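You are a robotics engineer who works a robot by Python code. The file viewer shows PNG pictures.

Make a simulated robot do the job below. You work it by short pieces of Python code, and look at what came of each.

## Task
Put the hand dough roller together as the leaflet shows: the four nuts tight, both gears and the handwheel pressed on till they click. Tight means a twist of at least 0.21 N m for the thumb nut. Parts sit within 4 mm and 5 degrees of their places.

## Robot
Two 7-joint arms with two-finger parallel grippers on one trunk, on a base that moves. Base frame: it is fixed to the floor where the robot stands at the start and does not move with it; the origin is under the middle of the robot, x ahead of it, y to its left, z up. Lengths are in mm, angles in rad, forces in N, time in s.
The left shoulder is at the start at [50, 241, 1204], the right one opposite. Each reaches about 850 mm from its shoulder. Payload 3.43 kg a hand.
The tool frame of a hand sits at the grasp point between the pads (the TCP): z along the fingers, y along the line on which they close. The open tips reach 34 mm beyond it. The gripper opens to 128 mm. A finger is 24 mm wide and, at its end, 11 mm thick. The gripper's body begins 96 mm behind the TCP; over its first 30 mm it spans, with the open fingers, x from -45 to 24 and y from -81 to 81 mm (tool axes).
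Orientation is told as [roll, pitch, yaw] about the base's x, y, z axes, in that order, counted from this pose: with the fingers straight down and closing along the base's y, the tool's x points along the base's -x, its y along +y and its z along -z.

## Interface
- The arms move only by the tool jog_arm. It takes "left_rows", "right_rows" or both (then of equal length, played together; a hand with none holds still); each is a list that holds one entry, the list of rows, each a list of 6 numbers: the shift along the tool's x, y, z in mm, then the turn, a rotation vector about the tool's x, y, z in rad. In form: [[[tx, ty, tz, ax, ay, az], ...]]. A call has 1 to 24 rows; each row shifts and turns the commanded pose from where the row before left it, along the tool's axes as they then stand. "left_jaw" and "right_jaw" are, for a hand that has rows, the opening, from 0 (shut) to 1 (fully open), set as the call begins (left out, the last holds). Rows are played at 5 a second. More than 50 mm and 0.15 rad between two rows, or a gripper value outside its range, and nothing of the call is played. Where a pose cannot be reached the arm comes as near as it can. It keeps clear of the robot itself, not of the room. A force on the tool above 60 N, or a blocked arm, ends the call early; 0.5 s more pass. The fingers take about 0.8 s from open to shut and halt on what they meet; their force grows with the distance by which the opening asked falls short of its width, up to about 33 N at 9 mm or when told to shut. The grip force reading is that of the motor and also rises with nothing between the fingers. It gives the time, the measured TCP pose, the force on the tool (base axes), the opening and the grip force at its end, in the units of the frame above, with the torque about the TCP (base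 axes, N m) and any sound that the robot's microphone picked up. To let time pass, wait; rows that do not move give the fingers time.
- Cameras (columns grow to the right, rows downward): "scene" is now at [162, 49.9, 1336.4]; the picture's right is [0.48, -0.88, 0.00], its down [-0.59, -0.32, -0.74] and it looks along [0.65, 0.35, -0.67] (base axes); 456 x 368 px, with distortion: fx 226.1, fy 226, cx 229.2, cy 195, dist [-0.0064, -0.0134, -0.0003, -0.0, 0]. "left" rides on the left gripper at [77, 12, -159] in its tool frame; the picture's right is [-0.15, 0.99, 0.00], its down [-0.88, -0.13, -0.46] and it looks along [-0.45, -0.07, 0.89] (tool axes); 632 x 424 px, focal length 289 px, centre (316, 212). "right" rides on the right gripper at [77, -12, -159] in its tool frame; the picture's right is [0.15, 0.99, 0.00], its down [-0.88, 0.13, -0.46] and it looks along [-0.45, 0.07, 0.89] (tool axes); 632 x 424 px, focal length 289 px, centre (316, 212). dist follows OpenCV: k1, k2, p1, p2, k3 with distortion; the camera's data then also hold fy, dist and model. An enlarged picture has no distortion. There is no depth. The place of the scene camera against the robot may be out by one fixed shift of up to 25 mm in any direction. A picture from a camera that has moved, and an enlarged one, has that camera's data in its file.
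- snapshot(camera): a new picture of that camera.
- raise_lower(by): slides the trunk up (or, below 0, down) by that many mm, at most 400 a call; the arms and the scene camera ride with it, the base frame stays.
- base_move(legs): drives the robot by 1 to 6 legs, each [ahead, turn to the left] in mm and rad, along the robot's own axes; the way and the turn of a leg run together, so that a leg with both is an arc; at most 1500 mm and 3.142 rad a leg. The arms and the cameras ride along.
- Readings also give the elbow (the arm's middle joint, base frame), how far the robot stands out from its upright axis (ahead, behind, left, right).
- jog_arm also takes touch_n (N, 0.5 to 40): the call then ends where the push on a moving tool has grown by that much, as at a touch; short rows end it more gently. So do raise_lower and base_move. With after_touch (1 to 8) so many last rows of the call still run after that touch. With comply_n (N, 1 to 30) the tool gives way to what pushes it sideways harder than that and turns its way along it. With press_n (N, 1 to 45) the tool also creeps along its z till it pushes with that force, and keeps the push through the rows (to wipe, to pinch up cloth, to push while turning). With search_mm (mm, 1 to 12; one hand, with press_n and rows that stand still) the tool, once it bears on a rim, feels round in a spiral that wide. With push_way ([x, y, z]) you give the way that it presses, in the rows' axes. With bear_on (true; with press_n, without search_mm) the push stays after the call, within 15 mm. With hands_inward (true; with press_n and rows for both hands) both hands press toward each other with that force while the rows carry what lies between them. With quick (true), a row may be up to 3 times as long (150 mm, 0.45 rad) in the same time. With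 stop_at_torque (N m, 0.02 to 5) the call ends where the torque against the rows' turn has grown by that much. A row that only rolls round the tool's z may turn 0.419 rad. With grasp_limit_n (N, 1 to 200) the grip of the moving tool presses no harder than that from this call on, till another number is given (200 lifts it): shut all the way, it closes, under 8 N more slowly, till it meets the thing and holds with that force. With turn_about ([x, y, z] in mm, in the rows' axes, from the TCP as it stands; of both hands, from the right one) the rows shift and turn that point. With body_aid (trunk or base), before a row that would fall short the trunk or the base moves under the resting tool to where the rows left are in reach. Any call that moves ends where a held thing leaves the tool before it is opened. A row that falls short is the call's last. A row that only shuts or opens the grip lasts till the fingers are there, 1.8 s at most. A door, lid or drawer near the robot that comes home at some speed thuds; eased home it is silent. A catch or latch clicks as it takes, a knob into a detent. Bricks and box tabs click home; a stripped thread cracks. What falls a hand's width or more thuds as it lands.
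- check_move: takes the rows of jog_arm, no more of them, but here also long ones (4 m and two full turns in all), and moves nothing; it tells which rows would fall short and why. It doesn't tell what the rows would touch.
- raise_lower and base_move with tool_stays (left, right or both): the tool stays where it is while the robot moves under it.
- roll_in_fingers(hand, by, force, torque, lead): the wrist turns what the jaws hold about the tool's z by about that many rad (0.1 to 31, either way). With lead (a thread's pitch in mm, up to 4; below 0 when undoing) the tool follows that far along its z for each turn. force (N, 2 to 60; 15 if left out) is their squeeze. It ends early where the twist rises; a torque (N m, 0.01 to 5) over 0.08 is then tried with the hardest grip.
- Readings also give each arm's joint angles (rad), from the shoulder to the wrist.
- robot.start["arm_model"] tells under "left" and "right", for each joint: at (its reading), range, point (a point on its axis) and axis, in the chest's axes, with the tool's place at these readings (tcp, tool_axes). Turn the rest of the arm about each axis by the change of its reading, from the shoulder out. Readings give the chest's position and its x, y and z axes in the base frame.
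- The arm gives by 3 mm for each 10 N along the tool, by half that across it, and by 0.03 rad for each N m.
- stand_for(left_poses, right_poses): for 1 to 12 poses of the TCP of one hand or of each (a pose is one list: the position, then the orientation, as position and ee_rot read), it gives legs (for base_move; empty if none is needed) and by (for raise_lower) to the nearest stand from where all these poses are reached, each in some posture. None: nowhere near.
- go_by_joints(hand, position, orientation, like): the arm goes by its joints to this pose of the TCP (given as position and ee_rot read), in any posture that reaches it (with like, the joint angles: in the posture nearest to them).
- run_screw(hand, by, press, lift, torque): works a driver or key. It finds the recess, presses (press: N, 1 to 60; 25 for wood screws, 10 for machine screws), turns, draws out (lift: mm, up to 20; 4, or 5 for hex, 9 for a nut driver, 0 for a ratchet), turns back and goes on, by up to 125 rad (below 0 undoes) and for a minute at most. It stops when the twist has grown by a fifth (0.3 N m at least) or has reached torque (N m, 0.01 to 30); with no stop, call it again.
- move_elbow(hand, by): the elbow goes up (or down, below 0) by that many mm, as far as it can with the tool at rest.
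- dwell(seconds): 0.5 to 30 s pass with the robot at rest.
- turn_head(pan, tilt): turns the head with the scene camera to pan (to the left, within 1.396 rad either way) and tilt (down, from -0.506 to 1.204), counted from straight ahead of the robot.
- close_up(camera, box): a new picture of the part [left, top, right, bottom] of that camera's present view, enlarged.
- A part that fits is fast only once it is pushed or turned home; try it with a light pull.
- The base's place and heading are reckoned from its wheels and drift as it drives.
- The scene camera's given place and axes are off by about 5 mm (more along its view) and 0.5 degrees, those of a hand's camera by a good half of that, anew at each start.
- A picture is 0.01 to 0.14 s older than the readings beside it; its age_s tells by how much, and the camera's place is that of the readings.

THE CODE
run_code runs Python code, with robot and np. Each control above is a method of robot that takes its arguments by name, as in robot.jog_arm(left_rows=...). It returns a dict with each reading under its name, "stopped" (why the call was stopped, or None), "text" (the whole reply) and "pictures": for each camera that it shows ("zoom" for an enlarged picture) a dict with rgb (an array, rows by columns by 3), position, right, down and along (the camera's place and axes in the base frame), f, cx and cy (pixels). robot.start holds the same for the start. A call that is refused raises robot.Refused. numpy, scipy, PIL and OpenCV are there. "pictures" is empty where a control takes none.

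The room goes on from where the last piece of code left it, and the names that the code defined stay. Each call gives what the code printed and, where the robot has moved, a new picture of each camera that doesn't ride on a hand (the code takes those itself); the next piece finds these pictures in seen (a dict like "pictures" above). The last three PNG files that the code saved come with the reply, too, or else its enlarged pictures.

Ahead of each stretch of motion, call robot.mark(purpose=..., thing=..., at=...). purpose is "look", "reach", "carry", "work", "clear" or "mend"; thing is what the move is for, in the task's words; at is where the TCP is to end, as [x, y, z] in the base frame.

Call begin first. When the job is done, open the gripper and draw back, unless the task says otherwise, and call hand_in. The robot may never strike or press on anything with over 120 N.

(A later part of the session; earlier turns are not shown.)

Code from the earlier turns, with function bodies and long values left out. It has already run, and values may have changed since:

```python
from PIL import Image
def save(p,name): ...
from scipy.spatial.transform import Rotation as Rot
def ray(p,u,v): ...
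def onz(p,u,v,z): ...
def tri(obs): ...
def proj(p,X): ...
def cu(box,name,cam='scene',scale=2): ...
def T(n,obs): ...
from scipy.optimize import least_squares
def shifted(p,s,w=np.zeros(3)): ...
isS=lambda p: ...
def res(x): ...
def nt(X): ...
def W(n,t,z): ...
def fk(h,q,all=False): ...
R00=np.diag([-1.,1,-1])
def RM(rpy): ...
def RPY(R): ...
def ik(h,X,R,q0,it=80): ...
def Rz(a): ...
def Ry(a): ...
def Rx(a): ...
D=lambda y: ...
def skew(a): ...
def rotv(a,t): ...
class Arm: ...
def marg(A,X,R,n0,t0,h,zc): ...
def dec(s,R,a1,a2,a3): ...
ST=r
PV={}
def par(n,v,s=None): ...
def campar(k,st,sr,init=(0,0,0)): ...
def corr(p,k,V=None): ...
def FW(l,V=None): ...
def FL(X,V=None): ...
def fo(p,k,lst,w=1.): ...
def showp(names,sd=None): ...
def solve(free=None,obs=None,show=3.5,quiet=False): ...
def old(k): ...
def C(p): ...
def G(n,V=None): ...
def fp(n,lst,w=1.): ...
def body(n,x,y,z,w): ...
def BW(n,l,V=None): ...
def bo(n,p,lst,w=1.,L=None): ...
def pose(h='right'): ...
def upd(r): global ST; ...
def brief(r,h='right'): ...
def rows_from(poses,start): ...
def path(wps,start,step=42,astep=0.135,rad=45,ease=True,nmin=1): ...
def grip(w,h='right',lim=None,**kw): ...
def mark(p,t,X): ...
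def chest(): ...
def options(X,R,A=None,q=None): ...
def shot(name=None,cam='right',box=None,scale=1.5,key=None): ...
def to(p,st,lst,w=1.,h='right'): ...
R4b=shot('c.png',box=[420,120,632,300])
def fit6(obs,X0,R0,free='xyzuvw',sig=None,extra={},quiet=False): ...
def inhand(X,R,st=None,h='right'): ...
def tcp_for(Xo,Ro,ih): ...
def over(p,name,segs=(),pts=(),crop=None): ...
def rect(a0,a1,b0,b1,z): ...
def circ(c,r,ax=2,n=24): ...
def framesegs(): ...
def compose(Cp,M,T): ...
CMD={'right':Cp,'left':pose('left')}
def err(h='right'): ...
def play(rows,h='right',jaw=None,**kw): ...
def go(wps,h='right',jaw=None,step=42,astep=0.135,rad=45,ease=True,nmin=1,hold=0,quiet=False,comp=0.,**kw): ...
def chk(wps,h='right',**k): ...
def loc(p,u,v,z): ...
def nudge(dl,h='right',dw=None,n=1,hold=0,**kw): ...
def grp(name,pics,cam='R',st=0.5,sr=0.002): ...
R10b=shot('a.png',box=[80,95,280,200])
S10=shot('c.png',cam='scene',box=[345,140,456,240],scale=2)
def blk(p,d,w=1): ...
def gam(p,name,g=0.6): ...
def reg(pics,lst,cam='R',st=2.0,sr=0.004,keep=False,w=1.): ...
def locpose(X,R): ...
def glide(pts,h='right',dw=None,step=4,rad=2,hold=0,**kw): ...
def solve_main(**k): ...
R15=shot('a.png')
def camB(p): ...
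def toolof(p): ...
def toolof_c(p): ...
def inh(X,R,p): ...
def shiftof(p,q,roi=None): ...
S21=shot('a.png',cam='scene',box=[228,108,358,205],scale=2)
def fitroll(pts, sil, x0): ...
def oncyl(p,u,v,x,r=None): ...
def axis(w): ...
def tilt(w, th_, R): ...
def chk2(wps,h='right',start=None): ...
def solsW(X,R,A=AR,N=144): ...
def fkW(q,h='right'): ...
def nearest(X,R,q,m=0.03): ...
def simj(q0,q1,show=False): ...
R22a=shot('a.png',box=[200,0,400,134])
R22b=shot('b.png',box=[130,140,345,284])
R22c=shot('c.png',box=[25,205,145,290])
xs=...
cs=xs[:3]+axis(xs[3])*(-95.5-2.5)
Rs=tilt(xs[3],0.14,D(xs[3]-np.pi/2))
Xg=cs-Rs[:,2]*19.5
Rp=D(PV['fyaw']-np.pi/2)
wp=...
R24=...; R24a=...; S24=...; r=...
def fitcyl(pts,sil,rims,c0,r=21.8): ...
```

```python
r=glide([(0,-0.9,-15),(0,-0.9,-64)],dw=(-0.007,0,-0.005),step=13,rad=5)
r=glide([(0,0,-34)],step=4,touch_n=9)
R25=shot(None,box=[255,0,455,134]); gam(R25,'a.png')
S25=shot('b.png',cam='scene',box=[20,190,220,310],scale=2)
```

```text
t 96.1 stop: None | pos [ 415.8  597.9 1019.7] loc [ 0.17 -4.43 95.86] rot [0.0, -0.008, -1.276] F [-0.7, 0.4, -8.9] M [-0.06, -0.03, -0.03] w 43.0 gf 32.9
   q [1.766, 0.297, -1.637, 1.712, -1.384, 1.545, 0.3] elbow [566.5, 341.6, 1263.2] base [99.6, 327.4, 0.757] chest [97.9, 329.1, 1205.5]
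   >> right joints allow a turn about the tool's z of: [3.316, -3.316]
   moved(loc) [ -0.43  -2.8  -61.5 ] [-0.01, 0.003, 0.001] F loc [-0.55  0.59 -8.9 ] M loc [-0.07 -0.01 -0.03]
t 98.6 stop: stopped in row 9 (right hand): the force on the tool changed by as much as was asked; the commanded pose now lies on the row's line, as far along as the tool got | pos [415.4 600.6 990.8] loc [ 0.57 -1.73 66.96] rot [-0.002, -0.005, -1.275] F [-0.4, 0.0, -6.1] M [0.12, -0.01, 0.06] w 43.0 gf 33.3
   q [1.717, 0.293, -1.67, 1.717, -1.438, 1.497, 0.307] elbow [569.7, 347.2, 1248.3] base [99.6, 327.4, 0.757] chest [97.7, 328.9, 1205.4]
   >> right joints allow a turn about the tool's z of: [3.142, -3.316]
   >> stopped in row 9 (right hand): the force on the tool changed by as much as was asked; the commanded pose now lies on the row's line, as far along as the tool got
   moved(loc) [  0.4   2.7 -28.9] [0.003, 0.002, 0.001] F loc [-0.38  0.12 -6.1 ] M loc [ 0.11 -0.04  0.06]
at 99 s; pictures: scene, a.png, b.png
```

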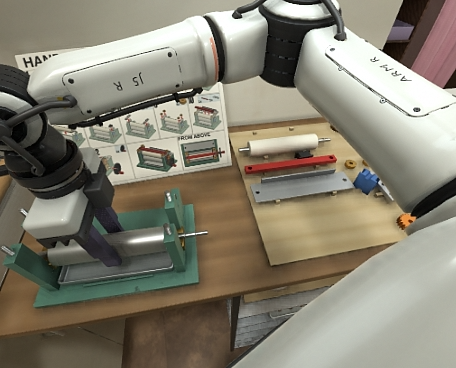

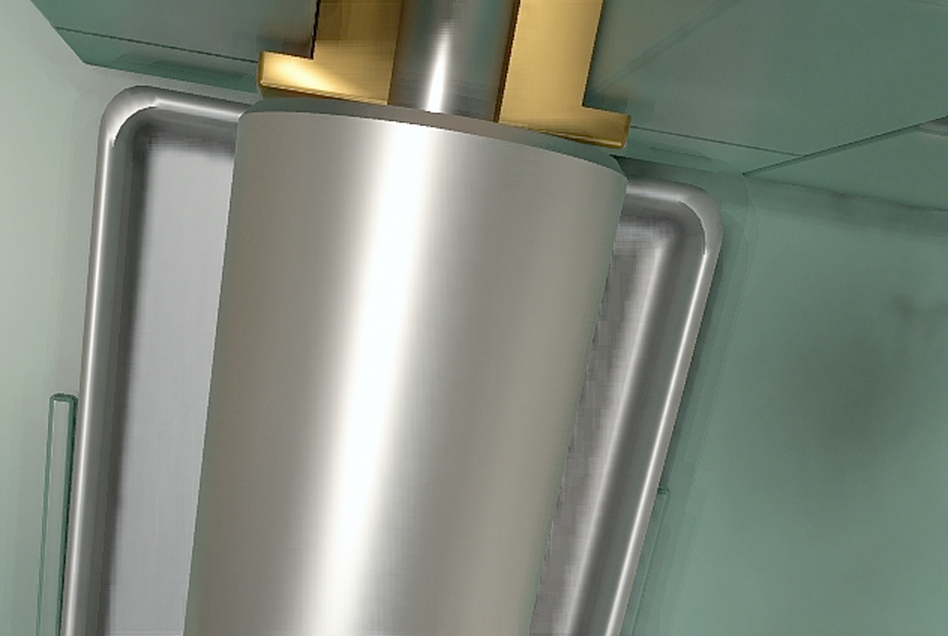

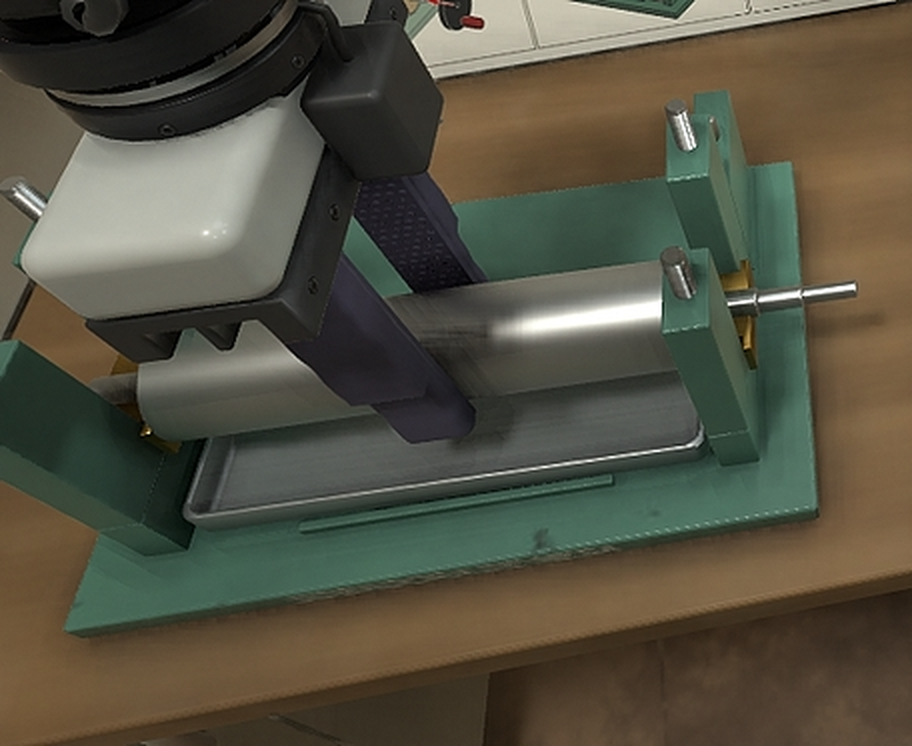

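```python
def blkH(p,d,w=1,H='H'): return [(o[0],o[1].replace('bH',H),*o[2:]) for o in blk(p,d,w)]
def yawof(R): return float(np.arctan2(R[1,0],R[0,0]))
PARTS={}
ob=blkH(R10b,dict(FRo=(229,221),FRi=(249,222),FLi=(373,240),FLo=(395,242),cFR=(256,262),cFL=(375,278),BRo=(267,483),BRi=(287,485),BLi=(398,498),BLo=(418,501),cBR=(282,452),cBL=(396,466),FLd=(514,191),BLd=(526,413)))
ob+=blkH(S10,dict(BLo=(673,442),BRo=(742,433),FLo=(785,566),FRo=(859,546),BLd=(570,539)),.5)
X,R=fit6(ob,np.array([585,-15,964.]),Rz(0.33),free='xyzw',extra={'H':46}); PARTS['blue2']=(X,yawof(R)); print(X,yawof(R))
ob=blkH(R10b,dict(FRo=(58,150),FRi=(76,151),FLi=(189,168),FLo=(208,170),cFR=(85,190),cFL=(192,204),BRo=(104,394),BRi=(123,396),BLi=(225,409),BLo=(243,412),cBR=(117,366),cBL=(220,378),FLd=(266,154)))
ob+=blkH(R15,dict(FLo=(222,35),FRo=(212,85),BLo=(322,79),BRo=(303,127)),2)
X,R=fit6(ob,np.array([600,-60,937.]),Rz(0.33),free='xyzw',extra={'H':19}); PARTS['black1']=(X,yawof(R)); print(X,yawof(R))
ob=blkH(R22c,dict(FLo=(194,452),BLo=(457,343),BRo=(576,462),FRo=(324,568),cBL=(433,376),cBR=(524,462),cFL=(246,456),cFR=(341,540),BRd=(721,285),FLd=(388,273)))
ob+=blkH(S10,dict(BLo=(148,236),BRo=(186,209),FLo=(268,310),FRo=(306,276),BLd=(93,322),FLd=(200,407)),.7)
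X,R=fit6(ob,np.array([670,110,964.]),Rz(0.9),free='xyzw',extra={'H':46}); PARTS['blue1']=(X,yawof(R)); print(X,yawof(R))
ob=blkH(R22b,dict(FRo=(271,93),FRi=(283,93),FLi=(360,95),FLo=(373,95),cFR=(286,115),cFL=(362,117),BRo=(291,250),BRi=(304,250),BLi=(377,251),BLo=(389,251),cBR=(301,230),cBL=(375,232),FLd=(386,72),FRd=(288,70)))
X,R=fit6(ob,np.array([775,245,937.]),Rz(-1.25),free='xyzw',extra={'H':19}); PARTS['black2']=(X,yawof(R)); print(X,yawof(R))
```

```text
fit rms 1.1 d [ 1.46 -5.25 -0.39] [0.0, 0.0, -0.011] {'H': 45.16} sd [0.129, 0.188, 0.34, 0.002, 0.315]
[588.08 -19.49 963.61] 0.31936392991776796
fit rms 4.5 d [ 1.91 -0.54 -2.33] [0.0, 0.0, -0.012] {'H': 17.49} sd [0.064, 0.105, 0.168, 0.002, 0.341]
  off ('-bL,-bW,0', 212, 85) [1.96 3.28]
  off ('bL,bW,0', 322, 79) [-22.85  -0.47]
  off ('bL,-bW,0', 303, 127) [-11.22   0.41]
[601.98 -59.89 934.67] 0.3180041971528295
fit rms 3.34 d [-6.85 -3.12 -1.94] [0.0, 0.0, -0.066] {'H': 45.75} sd [0.225, 0.085, 0.223, 0.003, 0.182]
  off ('bL,bW,0', 457, 343) [-3.56  0.28]
  off ('bL,bW,0', 148, 236) [-5.96  3.35]
  off ('bL,-bW,0', 186, 209) [-6.05 -0.34]
  off ('bL,bW,-H', 93, 322) [-8.73 11.72]
[668.18 102.69 962.06] 0.8339169890177516
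fit rms 0.7 d [  2.91 -16.14  -4.9 ] [0.0, 0.0, 0.075] {'H': 18.69} sd [0.431, 0.228, 1.08, 0.003, 0.596]
[760.6  237.15 932.1 ] -1.1751977789999728
at 99 s; pictures: none, as the robot has not moved
```

```python
Xb,wb=PARTS['blue1']; wb=0.85; Rb=D(wb); Xg=np.array([Xb[0],Xb[1],963.5-18+34]); Rh=D(PV['fyaw'])
Xc,Rc=CMD['right']
wp=[(FW([0,-2,190]),Rc),(FW([20,-230,190]),D(-0.4)),(Xg+[-10,40,110],D(wb-0.2)),(Xg+[0,0,50],Rb)]
back=[(Xg,Rb),(Xg+[0,0,75],Rb),(FW([10,-290,200]),Rh),(FW([0,110,215]),Rh),(FW([0,110,110]),Rh)]
print(chk2(wp+back)); chk(wp+back)
```

```text
right hand would fall short: row 4, 5, 6 (row 4: joint 7 at its end (1 is at the shoulder); short by 43.0 mm and 0.122 rad; another posture of the arm reaches the last po
41 rows: right hand would fall short: row 12, 13 (row 12: joint 6, 7 at its end (1 is at the shoulder); short by 51.0 mm and 0.122 rad; another posture of the arm reaches the last pose; with body_aid the robot looks for a place from which the rows are in reach)
at 99 s; pictures: scene
```

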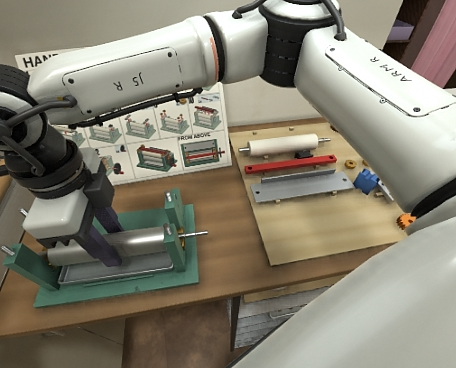

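```python
Rb=D(wb-np.pi); Rh=D(PV['fyaw']-np.pi)
wp=[(FW([0,-2,190]),Rc),(FW([20,-230,190]),D(-1.6)),(Xg+[-15,50,105],D(-2.2)),(Xg+[0,0,50],Rb)]
back=[(Xg,Rb),(Xg+[0,0,75],Rb),(FW([10,-290,200]),D(-2.6)),(FW([0,110,215]),Rh),(FW([0,110,110]),Rh)]
print(chk2(wp+back)); r=chk(wp+back)
if 'every row' in r['text']:
    mark('clear','steel roller',FW([0,-2,190]))
    r=grip(56)
    r=go([(FW([0,-2,120]),Rc)],ease=False,step=27,quiet=True)
    mark('reach','blue spacer block',Xg)
    r=go(wp,jaw=42,rad=[35,80,40])
    R26=shot('a.png'); R26a=shot('b.png',box=[255,115,385,215])
    S26=shot('c.png',cam='scene',box=[10,180,230,320],scale=2)
```

```text
every row is in reach
38 rows: every row is in reach
t 99.3 stop: None | pos [415.9 598.3 990.8] loc [ 0.38 -4.07 66.96] rot [-0.002, -0.005, -1.275] F [0.0, 0.1, 0.1] M [-0.01, -0.04, -0.03] w 56.2 gf 0.1
   q [1.717, 0.295, -1.67, 1.721, -1.438, 1.497, 0.307] elbow [569.4, 343.5, 1246.4] base [99.6, 327.4, 0.757] chest [97.6, 328.8, 1205.5]
   >> right joints allow a turn about the tool's z of: [3.142, -3.316]
t 104.7 stop: None | pos [ 665.7   98.6 1028.4] loc [  93.78 -554.87  104.56] rot [0.006, 0.0, -2.296] F [-0.1, 0.2, 0.2] M [0.02, -0.01, 0.01] w 42.2 gf 0.1
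   q [1.723, 1.932, -1.484, 1.943, -1.543, 1.803, -0.077] elbow [439.5, -90.3, 1192.9] base [99.6, 327.4, 0.757] chest [98.5, 329.6, 1206.8]
   >> right joints allow a turn about the tool's z of: [2.967, -2.793]
   miss(loc) [-3.57 -3.19 -1.1 ] [-0.005, -0.003, -0.004]
at 105 s; pictures: scene, a.png, b.png, c.png
```

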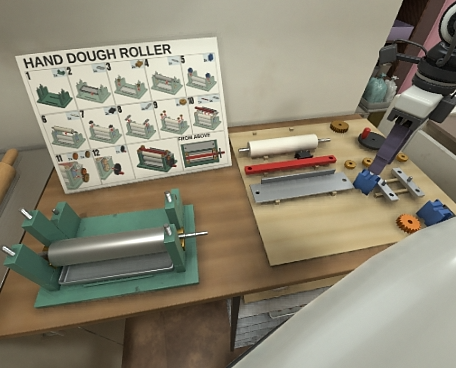

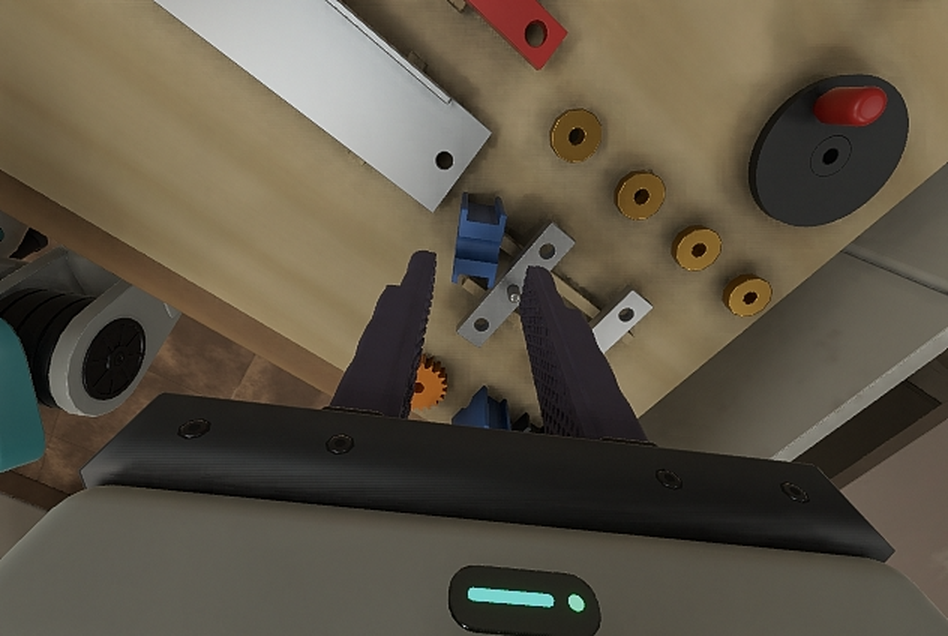

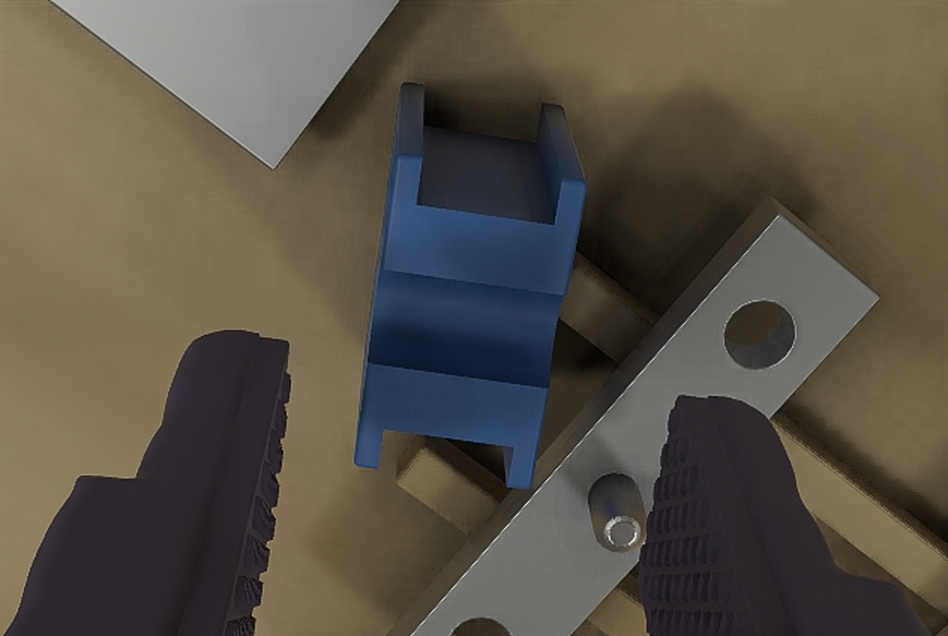

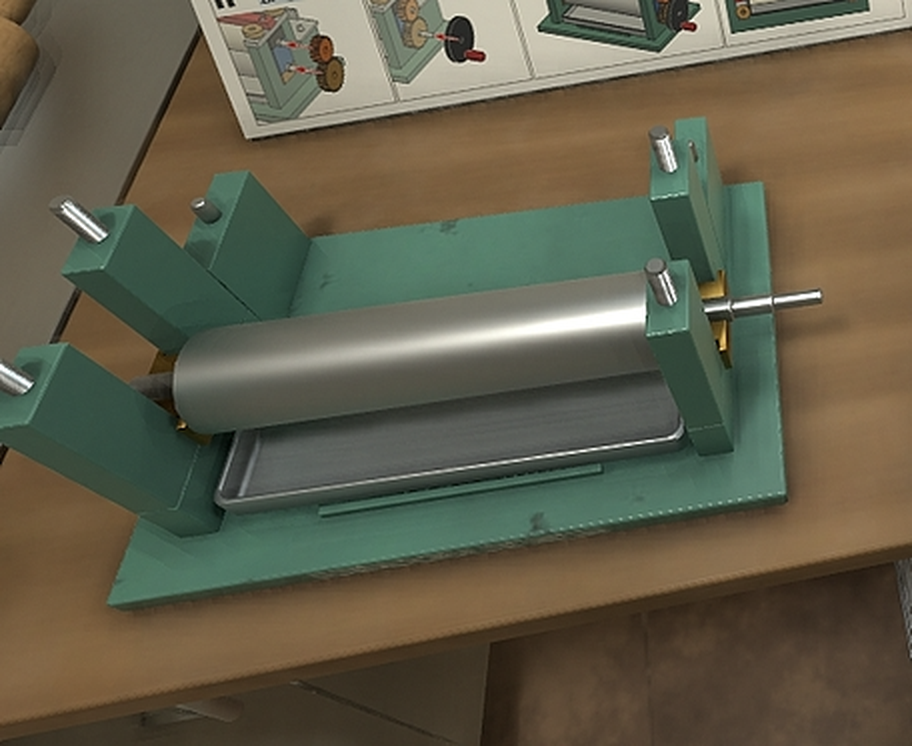

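```python
R26b=shot(None,box=[290,60,530,220]); R26c=shot(None,box=[490,40,620,160])
def sync(p): CMD['right']=toolof_c(p)
PV['HB']=45.3; PV['HK']=18.3
ob=blkH(R26a,dict(FRo=(394,152),FRi=(422,156),FLi=(561,178),FLo=(586,182),cFR=(416,204),cFL=(555,224),BRo=(353,465),BRi=(378,468),BLi=(506,487),BLo=(531,490),cBR=(383,428),cBL=(512,447),FRd=(402,82),FLd=(563,105)),H='HB')
X,R=fit6(ob,np.array([Xb[0],Xb[1],963.3]),Rz(wb-np.pi),free='xyzw',sig=[9,9,.5,1,1,1]); print(X,yawof(R))
sync(R26a)
Rb=D(yawof(R)); Xg=X+[0,0,16]
mark('reach','blue spacer block',Xg)
r=go([(Xg+[0,0,28],Rb),(Xg,Rb)],step=20,rad=8)
r=grip(0)
R27=shot('a.png',box=[250,135,385,240])
```

```text
fit rms 0.99 d [-0.15 -0.58  0.35] [0.0, 0.0, -0.012] {} sd [0.105, 0.045, 0.324, 0.002]
[667.84 103.19 963.65] -2.3034282350871917
t 106.1 stop: None | pos [669.3 103.4 982.3] loc [  98.62 -551.33   58.46] rot [0.0, -0.007, -2.306] F [0.1, -0.3, -0.1] M [0.02, 0.0, -0.02] w 42.2 gf 0.1
   q [1.658, 1.927, -1.593, 1.939, -1.578, 1.642, -0.065] elbow [442.3, -90.4, 1196.7] base [99.6, 327.4, 0.757] chest [98.4, 329.6, 1206.8]
   >> right joints allow a turn about the tool's z of: [2.967, -2.793]
   miss(loc) [ 1.45 -0.22  2.65] [-0.004, 0.006, -0.003]
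t 107.2 stop: None | pos [669.4 103.1 982.2] loc [  98.63 -551.64   58.36] rot [-0.005, -0.002, -2.307] F [-0.4, 0.2, -0.4] M [-0.01, 0.01, -0.01] w 23.3 gf 33.0
   q [1.658, 1.93, -1.593, 1.937, -1.573, 1.639, -0.07] elbow [440.5, -90.7, 1198.2] base [99.6, 327.4, 0.757] chest [98.5, 329.6, 1206.8]
   >> right joints allow a turn about the tool's z of: [2.967, -2.793]
at 107 s; pictures: scene, a.png
```

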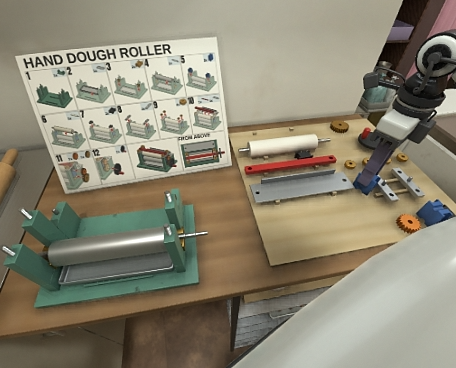

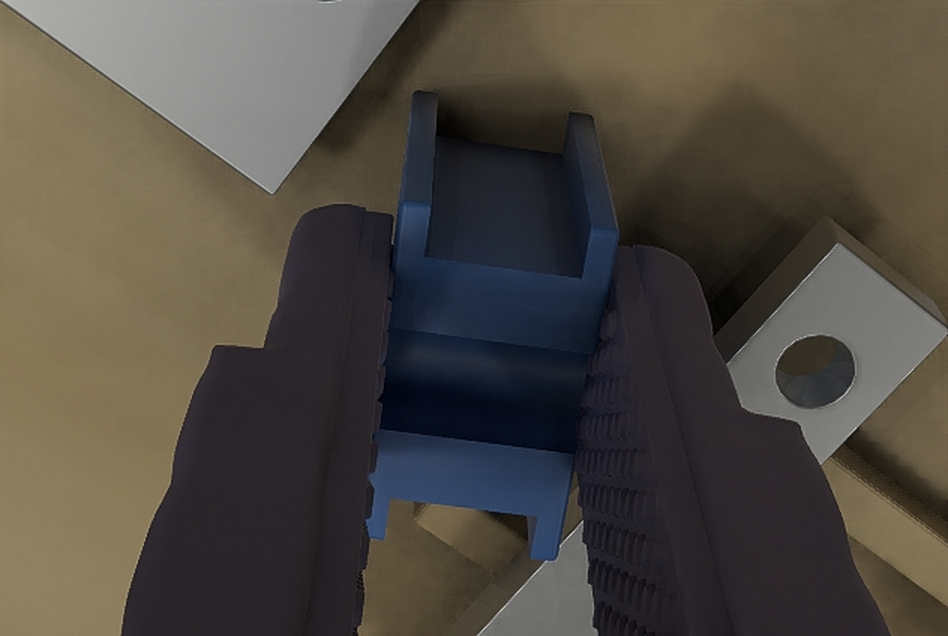

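```python
ob=blkH(R27,dict(FRo=(398,200),FRi=(431,204),FLi=(590,228),FLo=(619,232),cFR=(425,257),cFL=(581,278),BRi=(385,540),BLi=(529,558),BLo=(557,561),cBR=(391,498),cBL=(538,517),FRd=(413,90),FLd=(593,114)),H='HB')
X,R=fit6(ob,X,R,sig=[9,9,1,.005,.005,.1]); ih=inh(X,R,R27)
ih=(ih[0],R00.copy())
def carry_block(side,H,ih,flip,name,via=(),lift=60,zc=None,step=34):
    Rfr=Rz(PV['fyaw']-(np.pi if flip else 0))
    Xh,Rh=tcp_for(FW([0,side*PV['sb'],PV['zp']+9+H]),Rfr,ih)
    X0,R0_=CMD['right']; y0=yawof(R0_@R00); yh=yawof(Rh@R00); dy=(yh-y0+np.pi)%(2*np.pi)-np.pi
    zt=FL(Xh)[2]+22
    wp=[(X0+[0,0,lift],R0_)]+list(via)+[(FW([10,-260,zt]),D(y0+dy*0.75)),(Xh+[0,0,22],Rh),(Xh,Rh)]
    r=chk(wp+[(Xh-[0,0,60],Rh)],step=step)
    if 'every row' not in r['text']: return False
    mark('carry',name,Xh-[0,0,9+PV['zp']-zc])
    r=go(wp,rad=[30]+[60]*(len(via)+1)+[12],step=step)
    return not r['stopped']
ok=carry_block(1,45.3,ih,True,'blue spacer block',zc=48)
if ok:
    R28a=shot(None,box=[270,95,385,175]); gam(R28a,'a.png')
    R28b=shot(None,box=[255,145,380,255]); gam(R28b,'b.png')
    S28=shot(None,cam='scene',box=[0,190,75,270],scale=2); gam(S28,'c.png',.7)
```

```text
fit rms 1.04 d [ 1.12 -0.02 -0.06] [0.001, 0.001, 0.001] {} sd [0.128, 0.044, 0.286, 0.002, 0.002, 0.002]
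  off ('-bL,-bW,0', 398, 200) [3.11 2.04]
in hand [-1.08  0.22 17.87] [-0.009, 0.003, -0.003]
26 rows: every row is in reach
t 112.5 stop: None | pos [ 388.4  710.2 1111. ] loc [  6.67 110.98 187.16] rot [-0.004, -0.003, -2.847] F [-0.6, 0.8, -0.7] M [-0.02, -0.03, 0.01] w 23.3 gf 32.4
   q [1.862, -0.099, -1.518, 1.063, -1.325, 1.724, 1.656] elbow [481.7, 428.1, 1296.9] base [99.6, 327.4, 0.757] chest [98.6, 329.5, 1206.8]
   >> right joints allow a turn about the tool's z of: [1.396, -4.538]
   miss(loc) [5.59 0.8  3.33] [0.004, 0.003, -0.001]
at 112 s; pictures: scene, a.png, b.png, c.png
```

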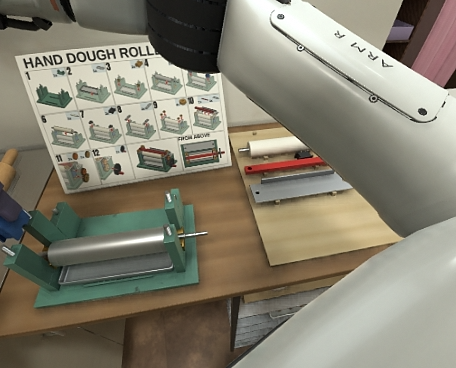

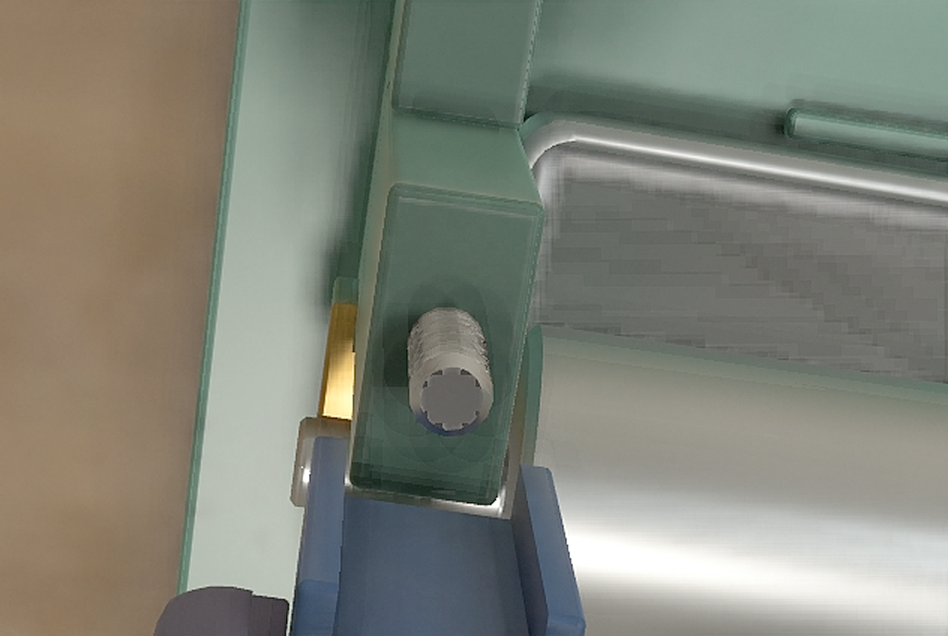

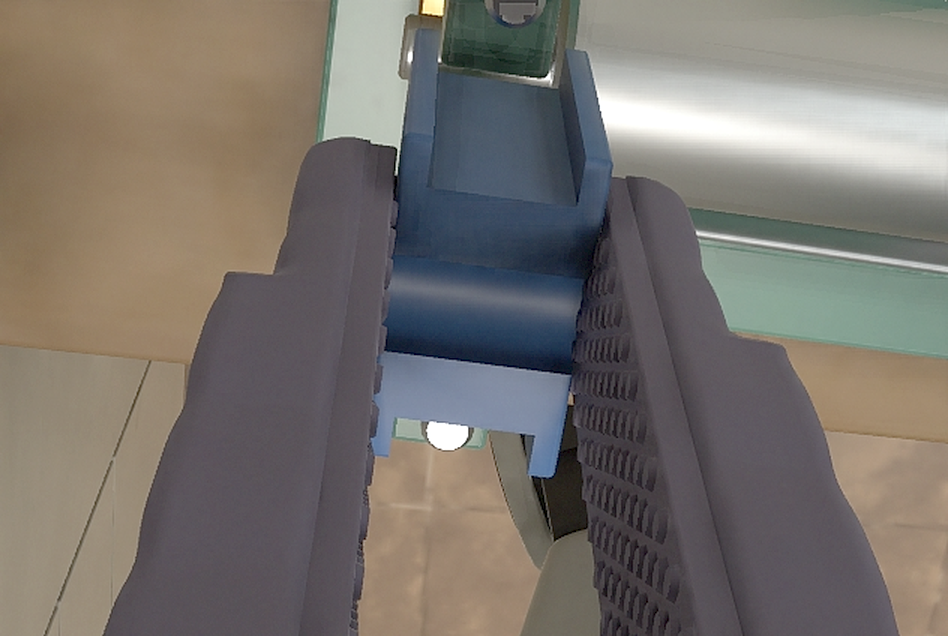

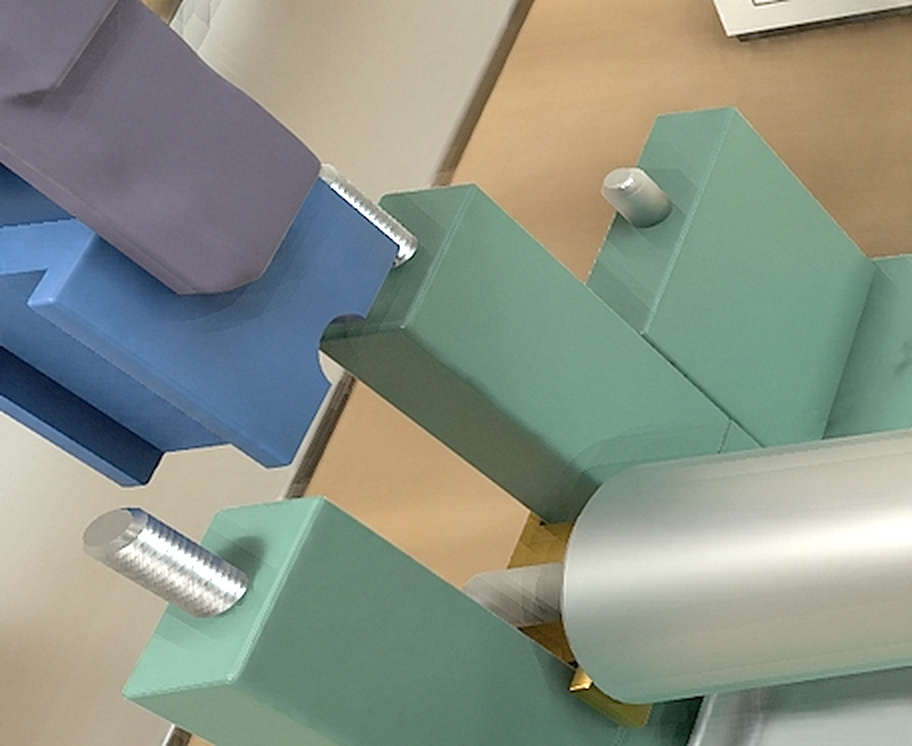

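```python
reg([R28a,R28b],[(R28a,'a2,LO,zp',389,181),(R28a,'a2,LI,zp',544,203),(R28a,'a1,LO,zp',348,485),(R28a,'a1,LI,zp',497,506),(R28a,'sa,sb,zs',451,398),(R28a,'ra,rb,rz',787,126),(R28a,'a2,LO,zr',393,108),(R28b,'-sa,sb,zs',448,429),(R28b,'-a2,LO,zp',391,437),(R28b,'-a2,LI,zp',485,449)],w=.6)
reg([S28],[(S28,'-sa,sb,zs',109,530),(S28,'-a2,LO,zp',122,693),(S28,'-a2,LI,zp',232,683),(S28,'-a1,LI,zp',324,496),(S28,'-a1,LO,zp',219,509),(S28,'a2,LI,zp',473,183),(S28,'a2,LO,zp',384,194),(S28,'a1,LI,zp',404,328),(S28,'ap,sb,zpin',620,180),(S28,'ab,LI,zr',735,107),(S28,'ab,LO,zr',659,115)],cam='S1',w=.6)
ob=blkH(R28b,dict(FRo=(404,133),FRi=(434,137),FLi=(585,159),FLo=(613,163),cFR=(428,186),cFL=(576,206),BRi=(390,457),BLi=(527,475),BLo=(554,478),cBR=(395,417),cBL=(535,434),FRd=(416,29),FLd=(587,52)),.6,H='HB')+blkH(S28,dict(BLo=(48,308),BLd=(288,466),FLd=(400,248),BRd=(126,488)),.4,H='HB')
X,R=fit6(ob,FW([4,110,169]),Rz(PV['fyaw']-np.pi),sig=[9,9,9,.01,.01,.1])
def blockloc(X,R,H,flip):
    Rl=R@Rz(np.pi) if flip else R
    l=FL(X-R[:,2]*H); w=Rot.from_matrix(Rz(-PV['fyaw'])@Rl).as_rotvec(); print('bottom loc',l,'rot',w.round(3).tolist()); return l,w
l,w=blockloc(X,R,45.3,True); ih=inh(X,R,R28b)
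```

```text
rms 1.64
  off  a2,LO,zr (393, 108) [-2.04  3.46]
h27 cam shift loc [-0.77  0.14  0.03] rot [0.0009, 0.0019, 0.0012]
rms 0.77
h28 cam shift loc [ 0.88 -0.23 -0.88] rot [-0.0007, -0.0011, -0.0001]
fit rms 0.61 d [ 1.21 -0.39 -0.22] [0.004, 0.0, -0.0] {} sd [0.097, 0.061, 0.193, 0.003, 0.003, 0.003]
bottom loc [  2.79 110.22 123.48] rot [-0.004, -0.0, -0.0]
in hand [-1.12  0.27 18.16] [-0.007, -0.0, -0.002]
at 112 s; pictures: none, as the robot has not moved
```

```python
def insert(l,w,zend,eng=7,comply=True):
    dz=l[2]-PV['zp']+eng; sgn=np.sign(l[1]); d=(-l[0],sgn*PV['sb']-l[1])
    r=glide([(d[0],d[1],-min(3,(dz-eng)/3)),(d[0],d[1],-dz)],dw=-np.array(w)*0.7,touch_n=4,step=3.5)
    if r['stopped']: print('TOUCH at mouth'); return False
    rest=PV['zp']-eng-zend
    if rest>14:
        r=glide([(0,0,-(rest-8))],step=11,comply_n=2) if comply else glide([(0,0,-(rest-8))],step=11)
        rest=8
    r=glide([(0,0,-(rest+7))],step=4,touch_n=4)
    return True
ok=insert(l,w,48)
R29=shot(None,box=[240,100,400,260]); gam(R29,'a.png')
S29=shot(None,cam='scene',box=[0,190,105,290],scale=2); gam(S29,'b.png',.7)
```

```text
t 114.0 stop: None | pos [ 383.8  708.1 1092.3] loc [  1.66 110.31 168.46] rot [0.001, -0.003, -2.846] F [0.9, -2.2, -0.7] M [-0.16, -0.02, 0.02] w 23.3 gf 32.6
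   q [1.833, -0.099, -1.538, 1.086, -1.337, 1.7, 1.672] elbow [480.1, 426.1, 1287.2] base [99.6, 327.4, 0.757] chest [98.7, 329.3, 1206.8]
   >> right joints allow a turn about the tool's z of: [1.396, -4.538]
   moved(loc) [ -5.01  -0.67 -18.7 ] [-0.005, 0.0, 0.001] F loc [ 0.22 -2.37 -0.7 ] M loc [-0.16  0.03  0.02]
t 115.4 stop: None | pos [ 384.8  708.6 1044. ] loc [  2.76 110.5  120.16] rot [0.001, -0.001, -2.845] F [0.9, -3.2, -0.3] M [-0.08, -0.02, -0.01] w 23.2 gf 33.1
   q [1.756, -0.08, -1.588, 1.154, -1.386, 1.618, 1.7] elbow [491.1, 428.0, 1263.1] base [99.6, 327.4, 0.757] chest [98.6, 329.3, 1206.8]
   >> right joints allow a turn about the tool's z of: [1.222, -4.712]
   moved(loc) [  1.1    0.19 -48.3 ] [0.0, -0.002, 0.001] F loc [-0.07 -3.32 -0.3 ] M loc [-0.08  0.   -0.01]
t 116.8 stop: stopped in row 4 (right hand): the force on the tool changed by as much as was asked; the commanded pose now lies on the row's line, as far along as the tool got | pos [ 384.8  709.5 1035.8] loc [  3.03 111.36 111.96] rot [-0.001, -0.003, -2.845] F [1.0, -3.2, 1.1] M [-0.03, -0.06, 0.02] w 23.3 gf 33.1
   q [1.744, -0.077, -1.597, 1.162, -1.395, 1.602, 1.705] elbow [490.9, 428.3, 1259.5] base [99.6, 327.4, 0.757] chest [98.5, 329.2, 1206.7]
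   >> right joints allow a turn about the tool's z of: [1.222, -4.712]
   >> stopped in row 4 (right hand): the force on the tool changed by as much as was asked; the commanded pose now lies on the row's line, as far along as the tool got
   moved(loc) [ 0.26  0.86 -8.2 ] [0.002, 0.002, -0.0] F loc [ 0.02 -3.35  1.1 ] M loc [-0.05 -0.05  0.02]
at 117 s; pictures: scene, a.png, b.png
```

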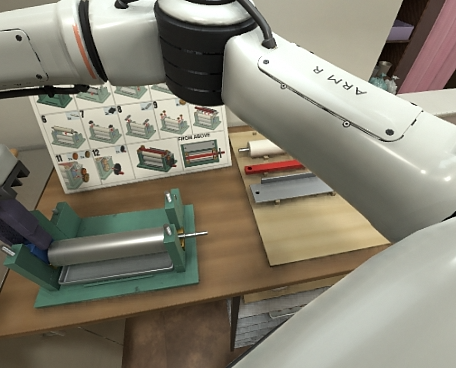

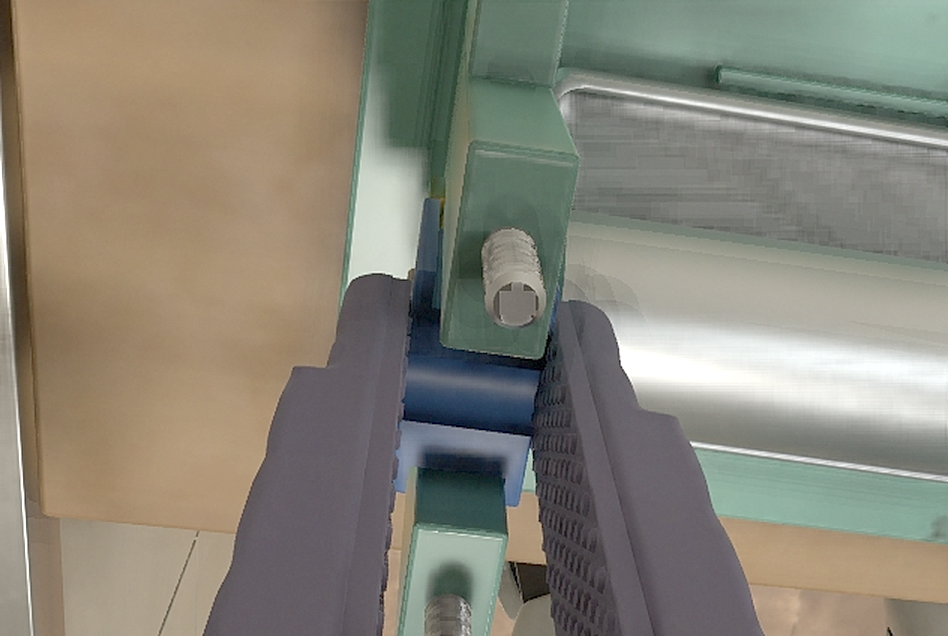

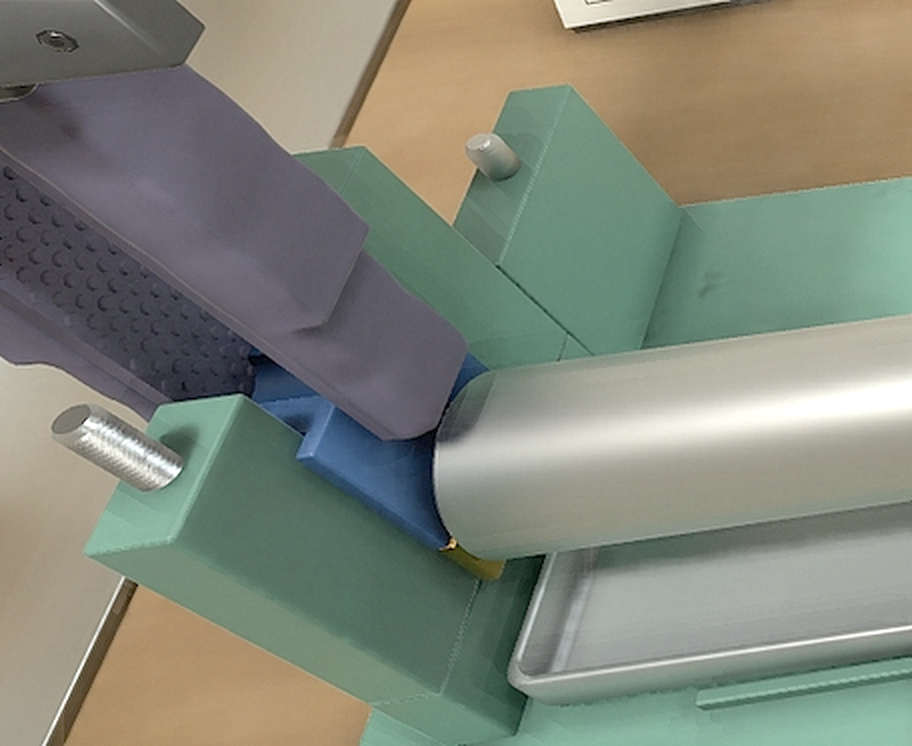

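```python
def leave_to(Xg,Rb,name,prev,jaw_rel,jaw,hover=50,zup=195,back=None,step=44):
    Xc,Rc=CMD['right']; l=FL(Xc); y0=yawof(Rc@R00); y1=yawof(Rb@R00); dy=(y1-y0+np.pi)%(2*np.pi)-np.pi
    wp=[(FW([l[0],l[1],zup]),Rc),(FW([20,-230,zup-8]),D(y0+dy*0.45)),(Xg+[-12,50,hover+55],D(y0+dy*0.95)),(Xg+[0,0,hover],Rb)]
    r=chk(wp+[(Xg,Rb)]+(back or []))
    if 'every row' not in r['text']: return False
    if jaw_rel:
        mark('clear',prev,wp[0][0]); grip(jaw_rel)
    mark('reach',name,Xg)
    r=go(wp,jaw=jaw,rad=[20,80,40],step=step); return not r['stopped']
Xb,wb=PARTS['blue2']; Rb=D(wb-np.pi); Xg=np.array([Xb[0],Xb[1],963.5+16]); Rh=D(PV['fyaw']-np.pi)
ok=leave_to(Xg,Rb,'second blue spacer block','blue spacer block',42,None,back=[(Xg+[0,0,60],Rb),(FW([10,-260,206]),Rh),(FW([0,-110,206]),Rh),(FW([0,-110,112]),Rh)])
if ok:
    R30=shot('a.png'); R30a=shot('b.png',box=[255,115,425,228])
```

```text
38 rows: every row is in reach
t 118.2 stop: None | pos [ 384.5  709.9 1035.6] loc [  2.85 111.83 111.76] rot [-0.001, -0.003, -2.846] F [-0.5, 0.8, -0.2] M [0.0, -0.02, 0.02] w 42.6 gf 0.0
   q [1.744, -0.077, -1.597, 1.164, -1.395, 1.602, 1.707] elbow [490.9, 428.3, 1259.5] base [99.6, 327.4, 0.757] chest [98.5, 329.6, 1206.8]
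   >> right joints allow a turn about the tool's z of: [1.222, -4.712]
t 122.8 stop: None | pos [ 584.6  -20.8 1027.8] loc [ -18.59 -645.47  103.96] rot [-0.005, 0.001, -2.827] F [-0.1, -1.0, 0.0] M [0.02, 0.02, -0.03] w 42.6 gf 0.0
   q [1.412, 2.402, -1.339, 2.023, -1.407, 1.628, 0.087] elbow [303.0, -120.1, 1241.8] base [99.6, 327.4, 0.757] chest [100.3, 327.8, 1202.4]
   >> right joints allow a turn about the tool's z of: [2.967, -2.967]
   miss(loc) [-3.71 -0.24 -1.7 ] [0.005, -0.001, -0.005]
at 123 s; pictures: scene, a.png, b.png
```

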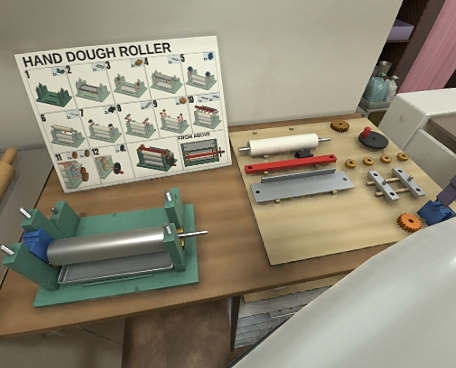

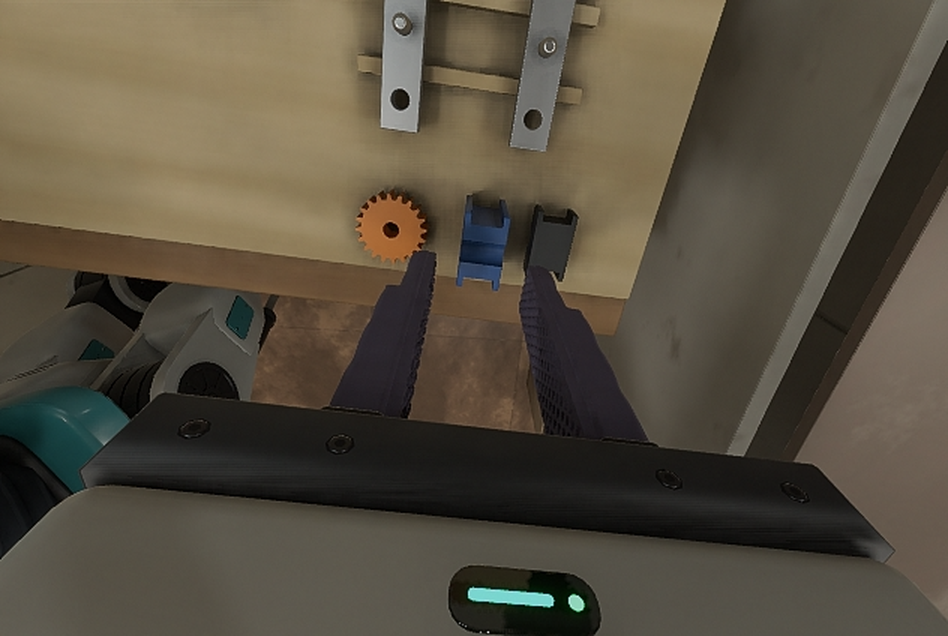

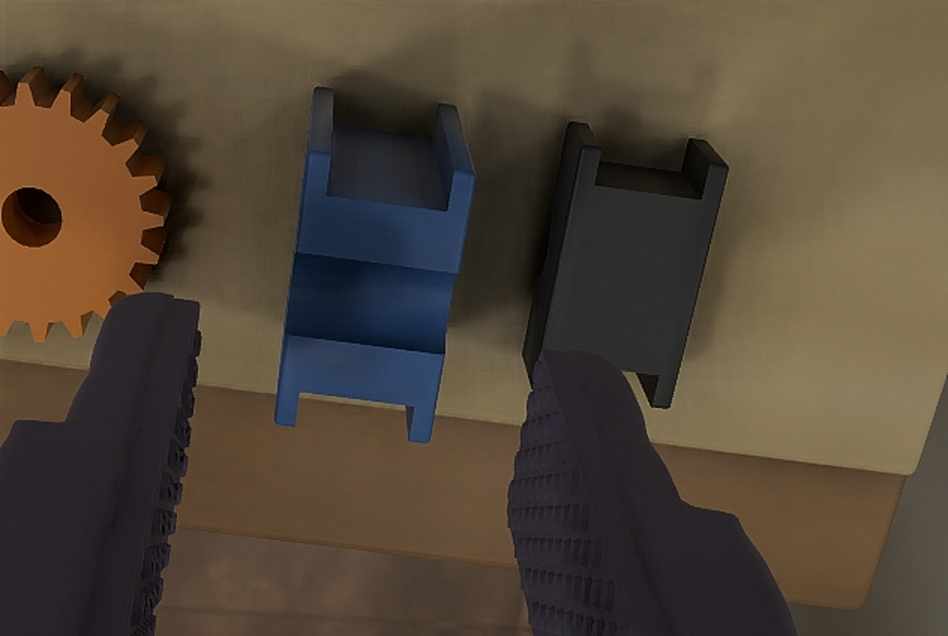

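```python
R30b=shot(None,box=[230,0,410,110])
def sync(p,dw=None):
    """position from the picture; the commanded orientation is kept (or turned by dw)"""
    R=CMD['right'][1]
    if dw is not None: R=Rot.from_rotvec(dw).as_matrix()@R
    CMD['right']=(toolof_c(p)[0],R)
def rfix(p,Rt):
    """commanded orientation that should make the real one Rt"""
    return Rt@toolof_c(p)[1].T@CMD['right'][1]
ob=blkH(R30a,dict(FRo=(581,146),FRi=(601,148),FLi=(711,164),FLo=(729,167),cFR=(596,185),cFL=(703,199),BLi=(651,406),BLo=(670,408),cBL=(660,375),FRd=(569,121),FLd=(707,141)),H='HK')
X,R=fit6(ob,np.array([602,-60,936.3]),Rz(0.318-np.pi),free='xyzw',sig=[9,9,.5,1,1,1]); print(X,yawof(R)); PARTS['black1']=(X,yawof(R))
ob=blkH(R30a,dict(FRo=(308,150),FRi=(331,153),FLi=(454,170),FLo=(476,173),cFR=(327,194),cFL=(448,211),BRo=(274,423),BRi=(295,426),BLi=(408,441),BLo=(430,443),cBR=(300,391),cBL=(414,407),FRd=(314,86),FLd=(456,105)),H='HB')
X,R=fit6(ob,np.array([Xb[0],Xb[1],963.3]),Rz(wb-np.pi),free='xyzw',sig=[9,9,.5,1,1,1]); print(X,yawof(R))
sync(R30a,[0,0,-0.005])
Rb=rfix(R30a,D(yawof(R))); Xg=X+[0,0,16]
mark('reach','second blue spacer block',Xg)
r=go([(Xg+[0,0,28],Rb),(Xg,Rb)],step=20,rad=8)
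r=grip(0)
R31=shot(None,box=[250,135,385,240]); Image.fromarray(R31['rgb']).save('d.png')
Xt,Rt=toolof(R31); ih=(Rt.T@(X-Xt)*[1,0,1],R00.copy()); print(ih[0])
if 22<ST['right_width']<25:
  ok=carry_block(-1,45.3,ih,True,'second blue spacer block',zc=48)
  if ok:
    R32a=shot(None,box=[270,95,385,175]); gam(R32a,'a.png')
    R32b=shot(None,box=[255,145,380,255]); gam(R32b,'b.png')
    S32=shot(None,cam='scene',box=[125,160,210,255],scale=2); gam(S32,'c.png',.7)
```

```text
fit rms 0.92 d [-0.63  2.67 -0.56] [0.0, 0.0, 0.001] {} sd [0.126, 0.128, 0.476, 0.003]
[603.44 -62.34 935.74] -2.8225269736067893
fit rms 0.62 d [-1.18  2.93  0.27] [0.0, 0.0, 0.0] {} sd [0.108, 0.047, 0.333, 0.002]
[590.12 -21.91 963.57] -2.822185761272455
t 124.2 stop: None | pos [593.5 -20.3 979.3] loc [  -9.93 -647.58   55.46] rot [0.003, -0.002, -2.82] F [-0.1, -0.2, 0.5] M [-0.01, 0.0, 0.02] w 42.6 gf 0.0
   q [1.454, 2.37, -1.527, 2.023, -1.515, 1.501, 0.091] elbow [308.2, -120.9, 1235.8] base [99.6, 327.4, 0.757] chest [99.1, 329.2, 1208.6]
   >> right joints allow a turn about the tool's z of: [2.967, -2.967]
   miss(loc) [ 3.7   0.56 -0.27] [0.001, -0.0, 0.001]
t 125.2 stop: None | pos [593.2 -20.5 979.6] loc [ -10.27 -647.69   55.76] rot [0.003, -0.002, -2.818] F [-0.8, 0.1, -0.5] M [0.01, -0.01, -0.02] w 23.5 gf 32.9
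   q [1.454, 2.372, -1.525, 2.025, -1.515, 1.501, 0.089] elbow [308.2, -120.9, 1235.8] base [99.6, 327.4, 0.757] chest [99.0, 329.1, 1208.6]
   >> right joints allow a turn about the tool's z of: [2.967, -2.967]
[-1.3   0.   15.16]
21 rows: every row is in reach
t 127.6 stop: stopped in row 10 (right hand): the held thing left the tool; the commanded pose is now the measured one | pos [ 543.1  173.7 1086.8] loc [  -1.63 -447.31  162.96] rot [0.007, 0.003, -2.83] F [0.2, 0.1, 0.9] M [-0.02, -0.01, -0.03] w 0.0 gf 25.2
   q [1.297, 1.986, -0.883, 2.375, -1.182, 1.787, 0.918] elbow [427.5, -92.4, 1253.7] base [99.5, 327.3, 0.757] chest [98.9, 328.8, 1208.4]
   >> right joints allow a turn about the tool's z of: [2.443, -4.014]
   >> stopped in row 10 (right hand): the held thing left the tool; the commanded pose is now the measured one
   miss(loc) [  -2.93 -337.35  -18.16] [-0.007, -0.003, 0.016]
at 128 s; pictures: scene, d.png
```

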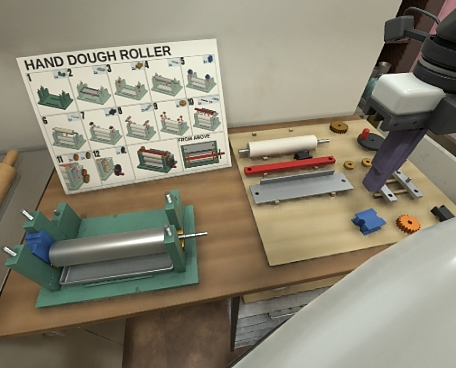

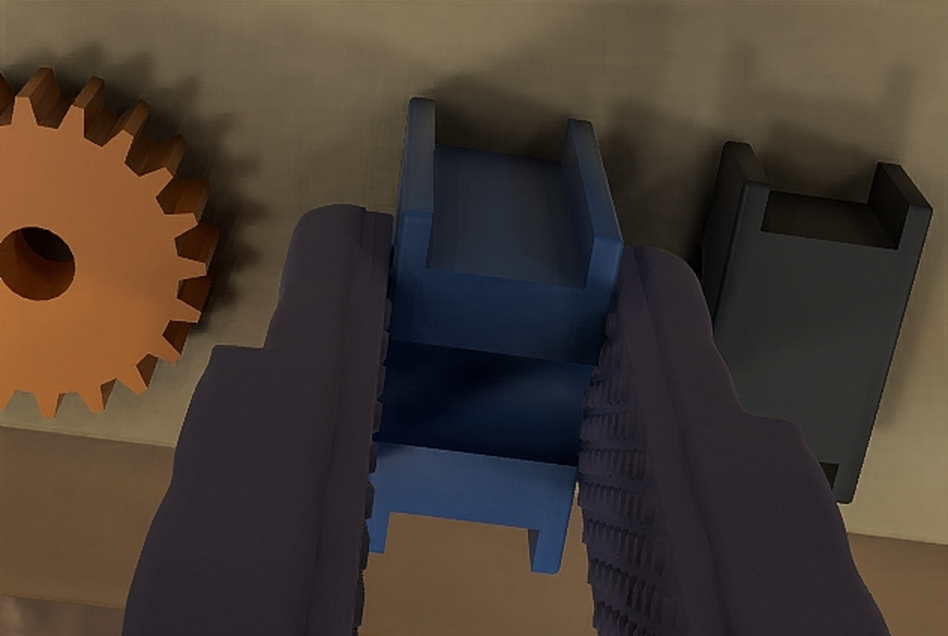

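```python
R33=shot('a.png')
S33=shot('b.png',cam='scene',box=[340,190,430,250],scale=2)
R33a=shot('c.png',box=[320,115,440,195])
```

```text
at 128 s; pictures: a.png, b.png, c.png
```

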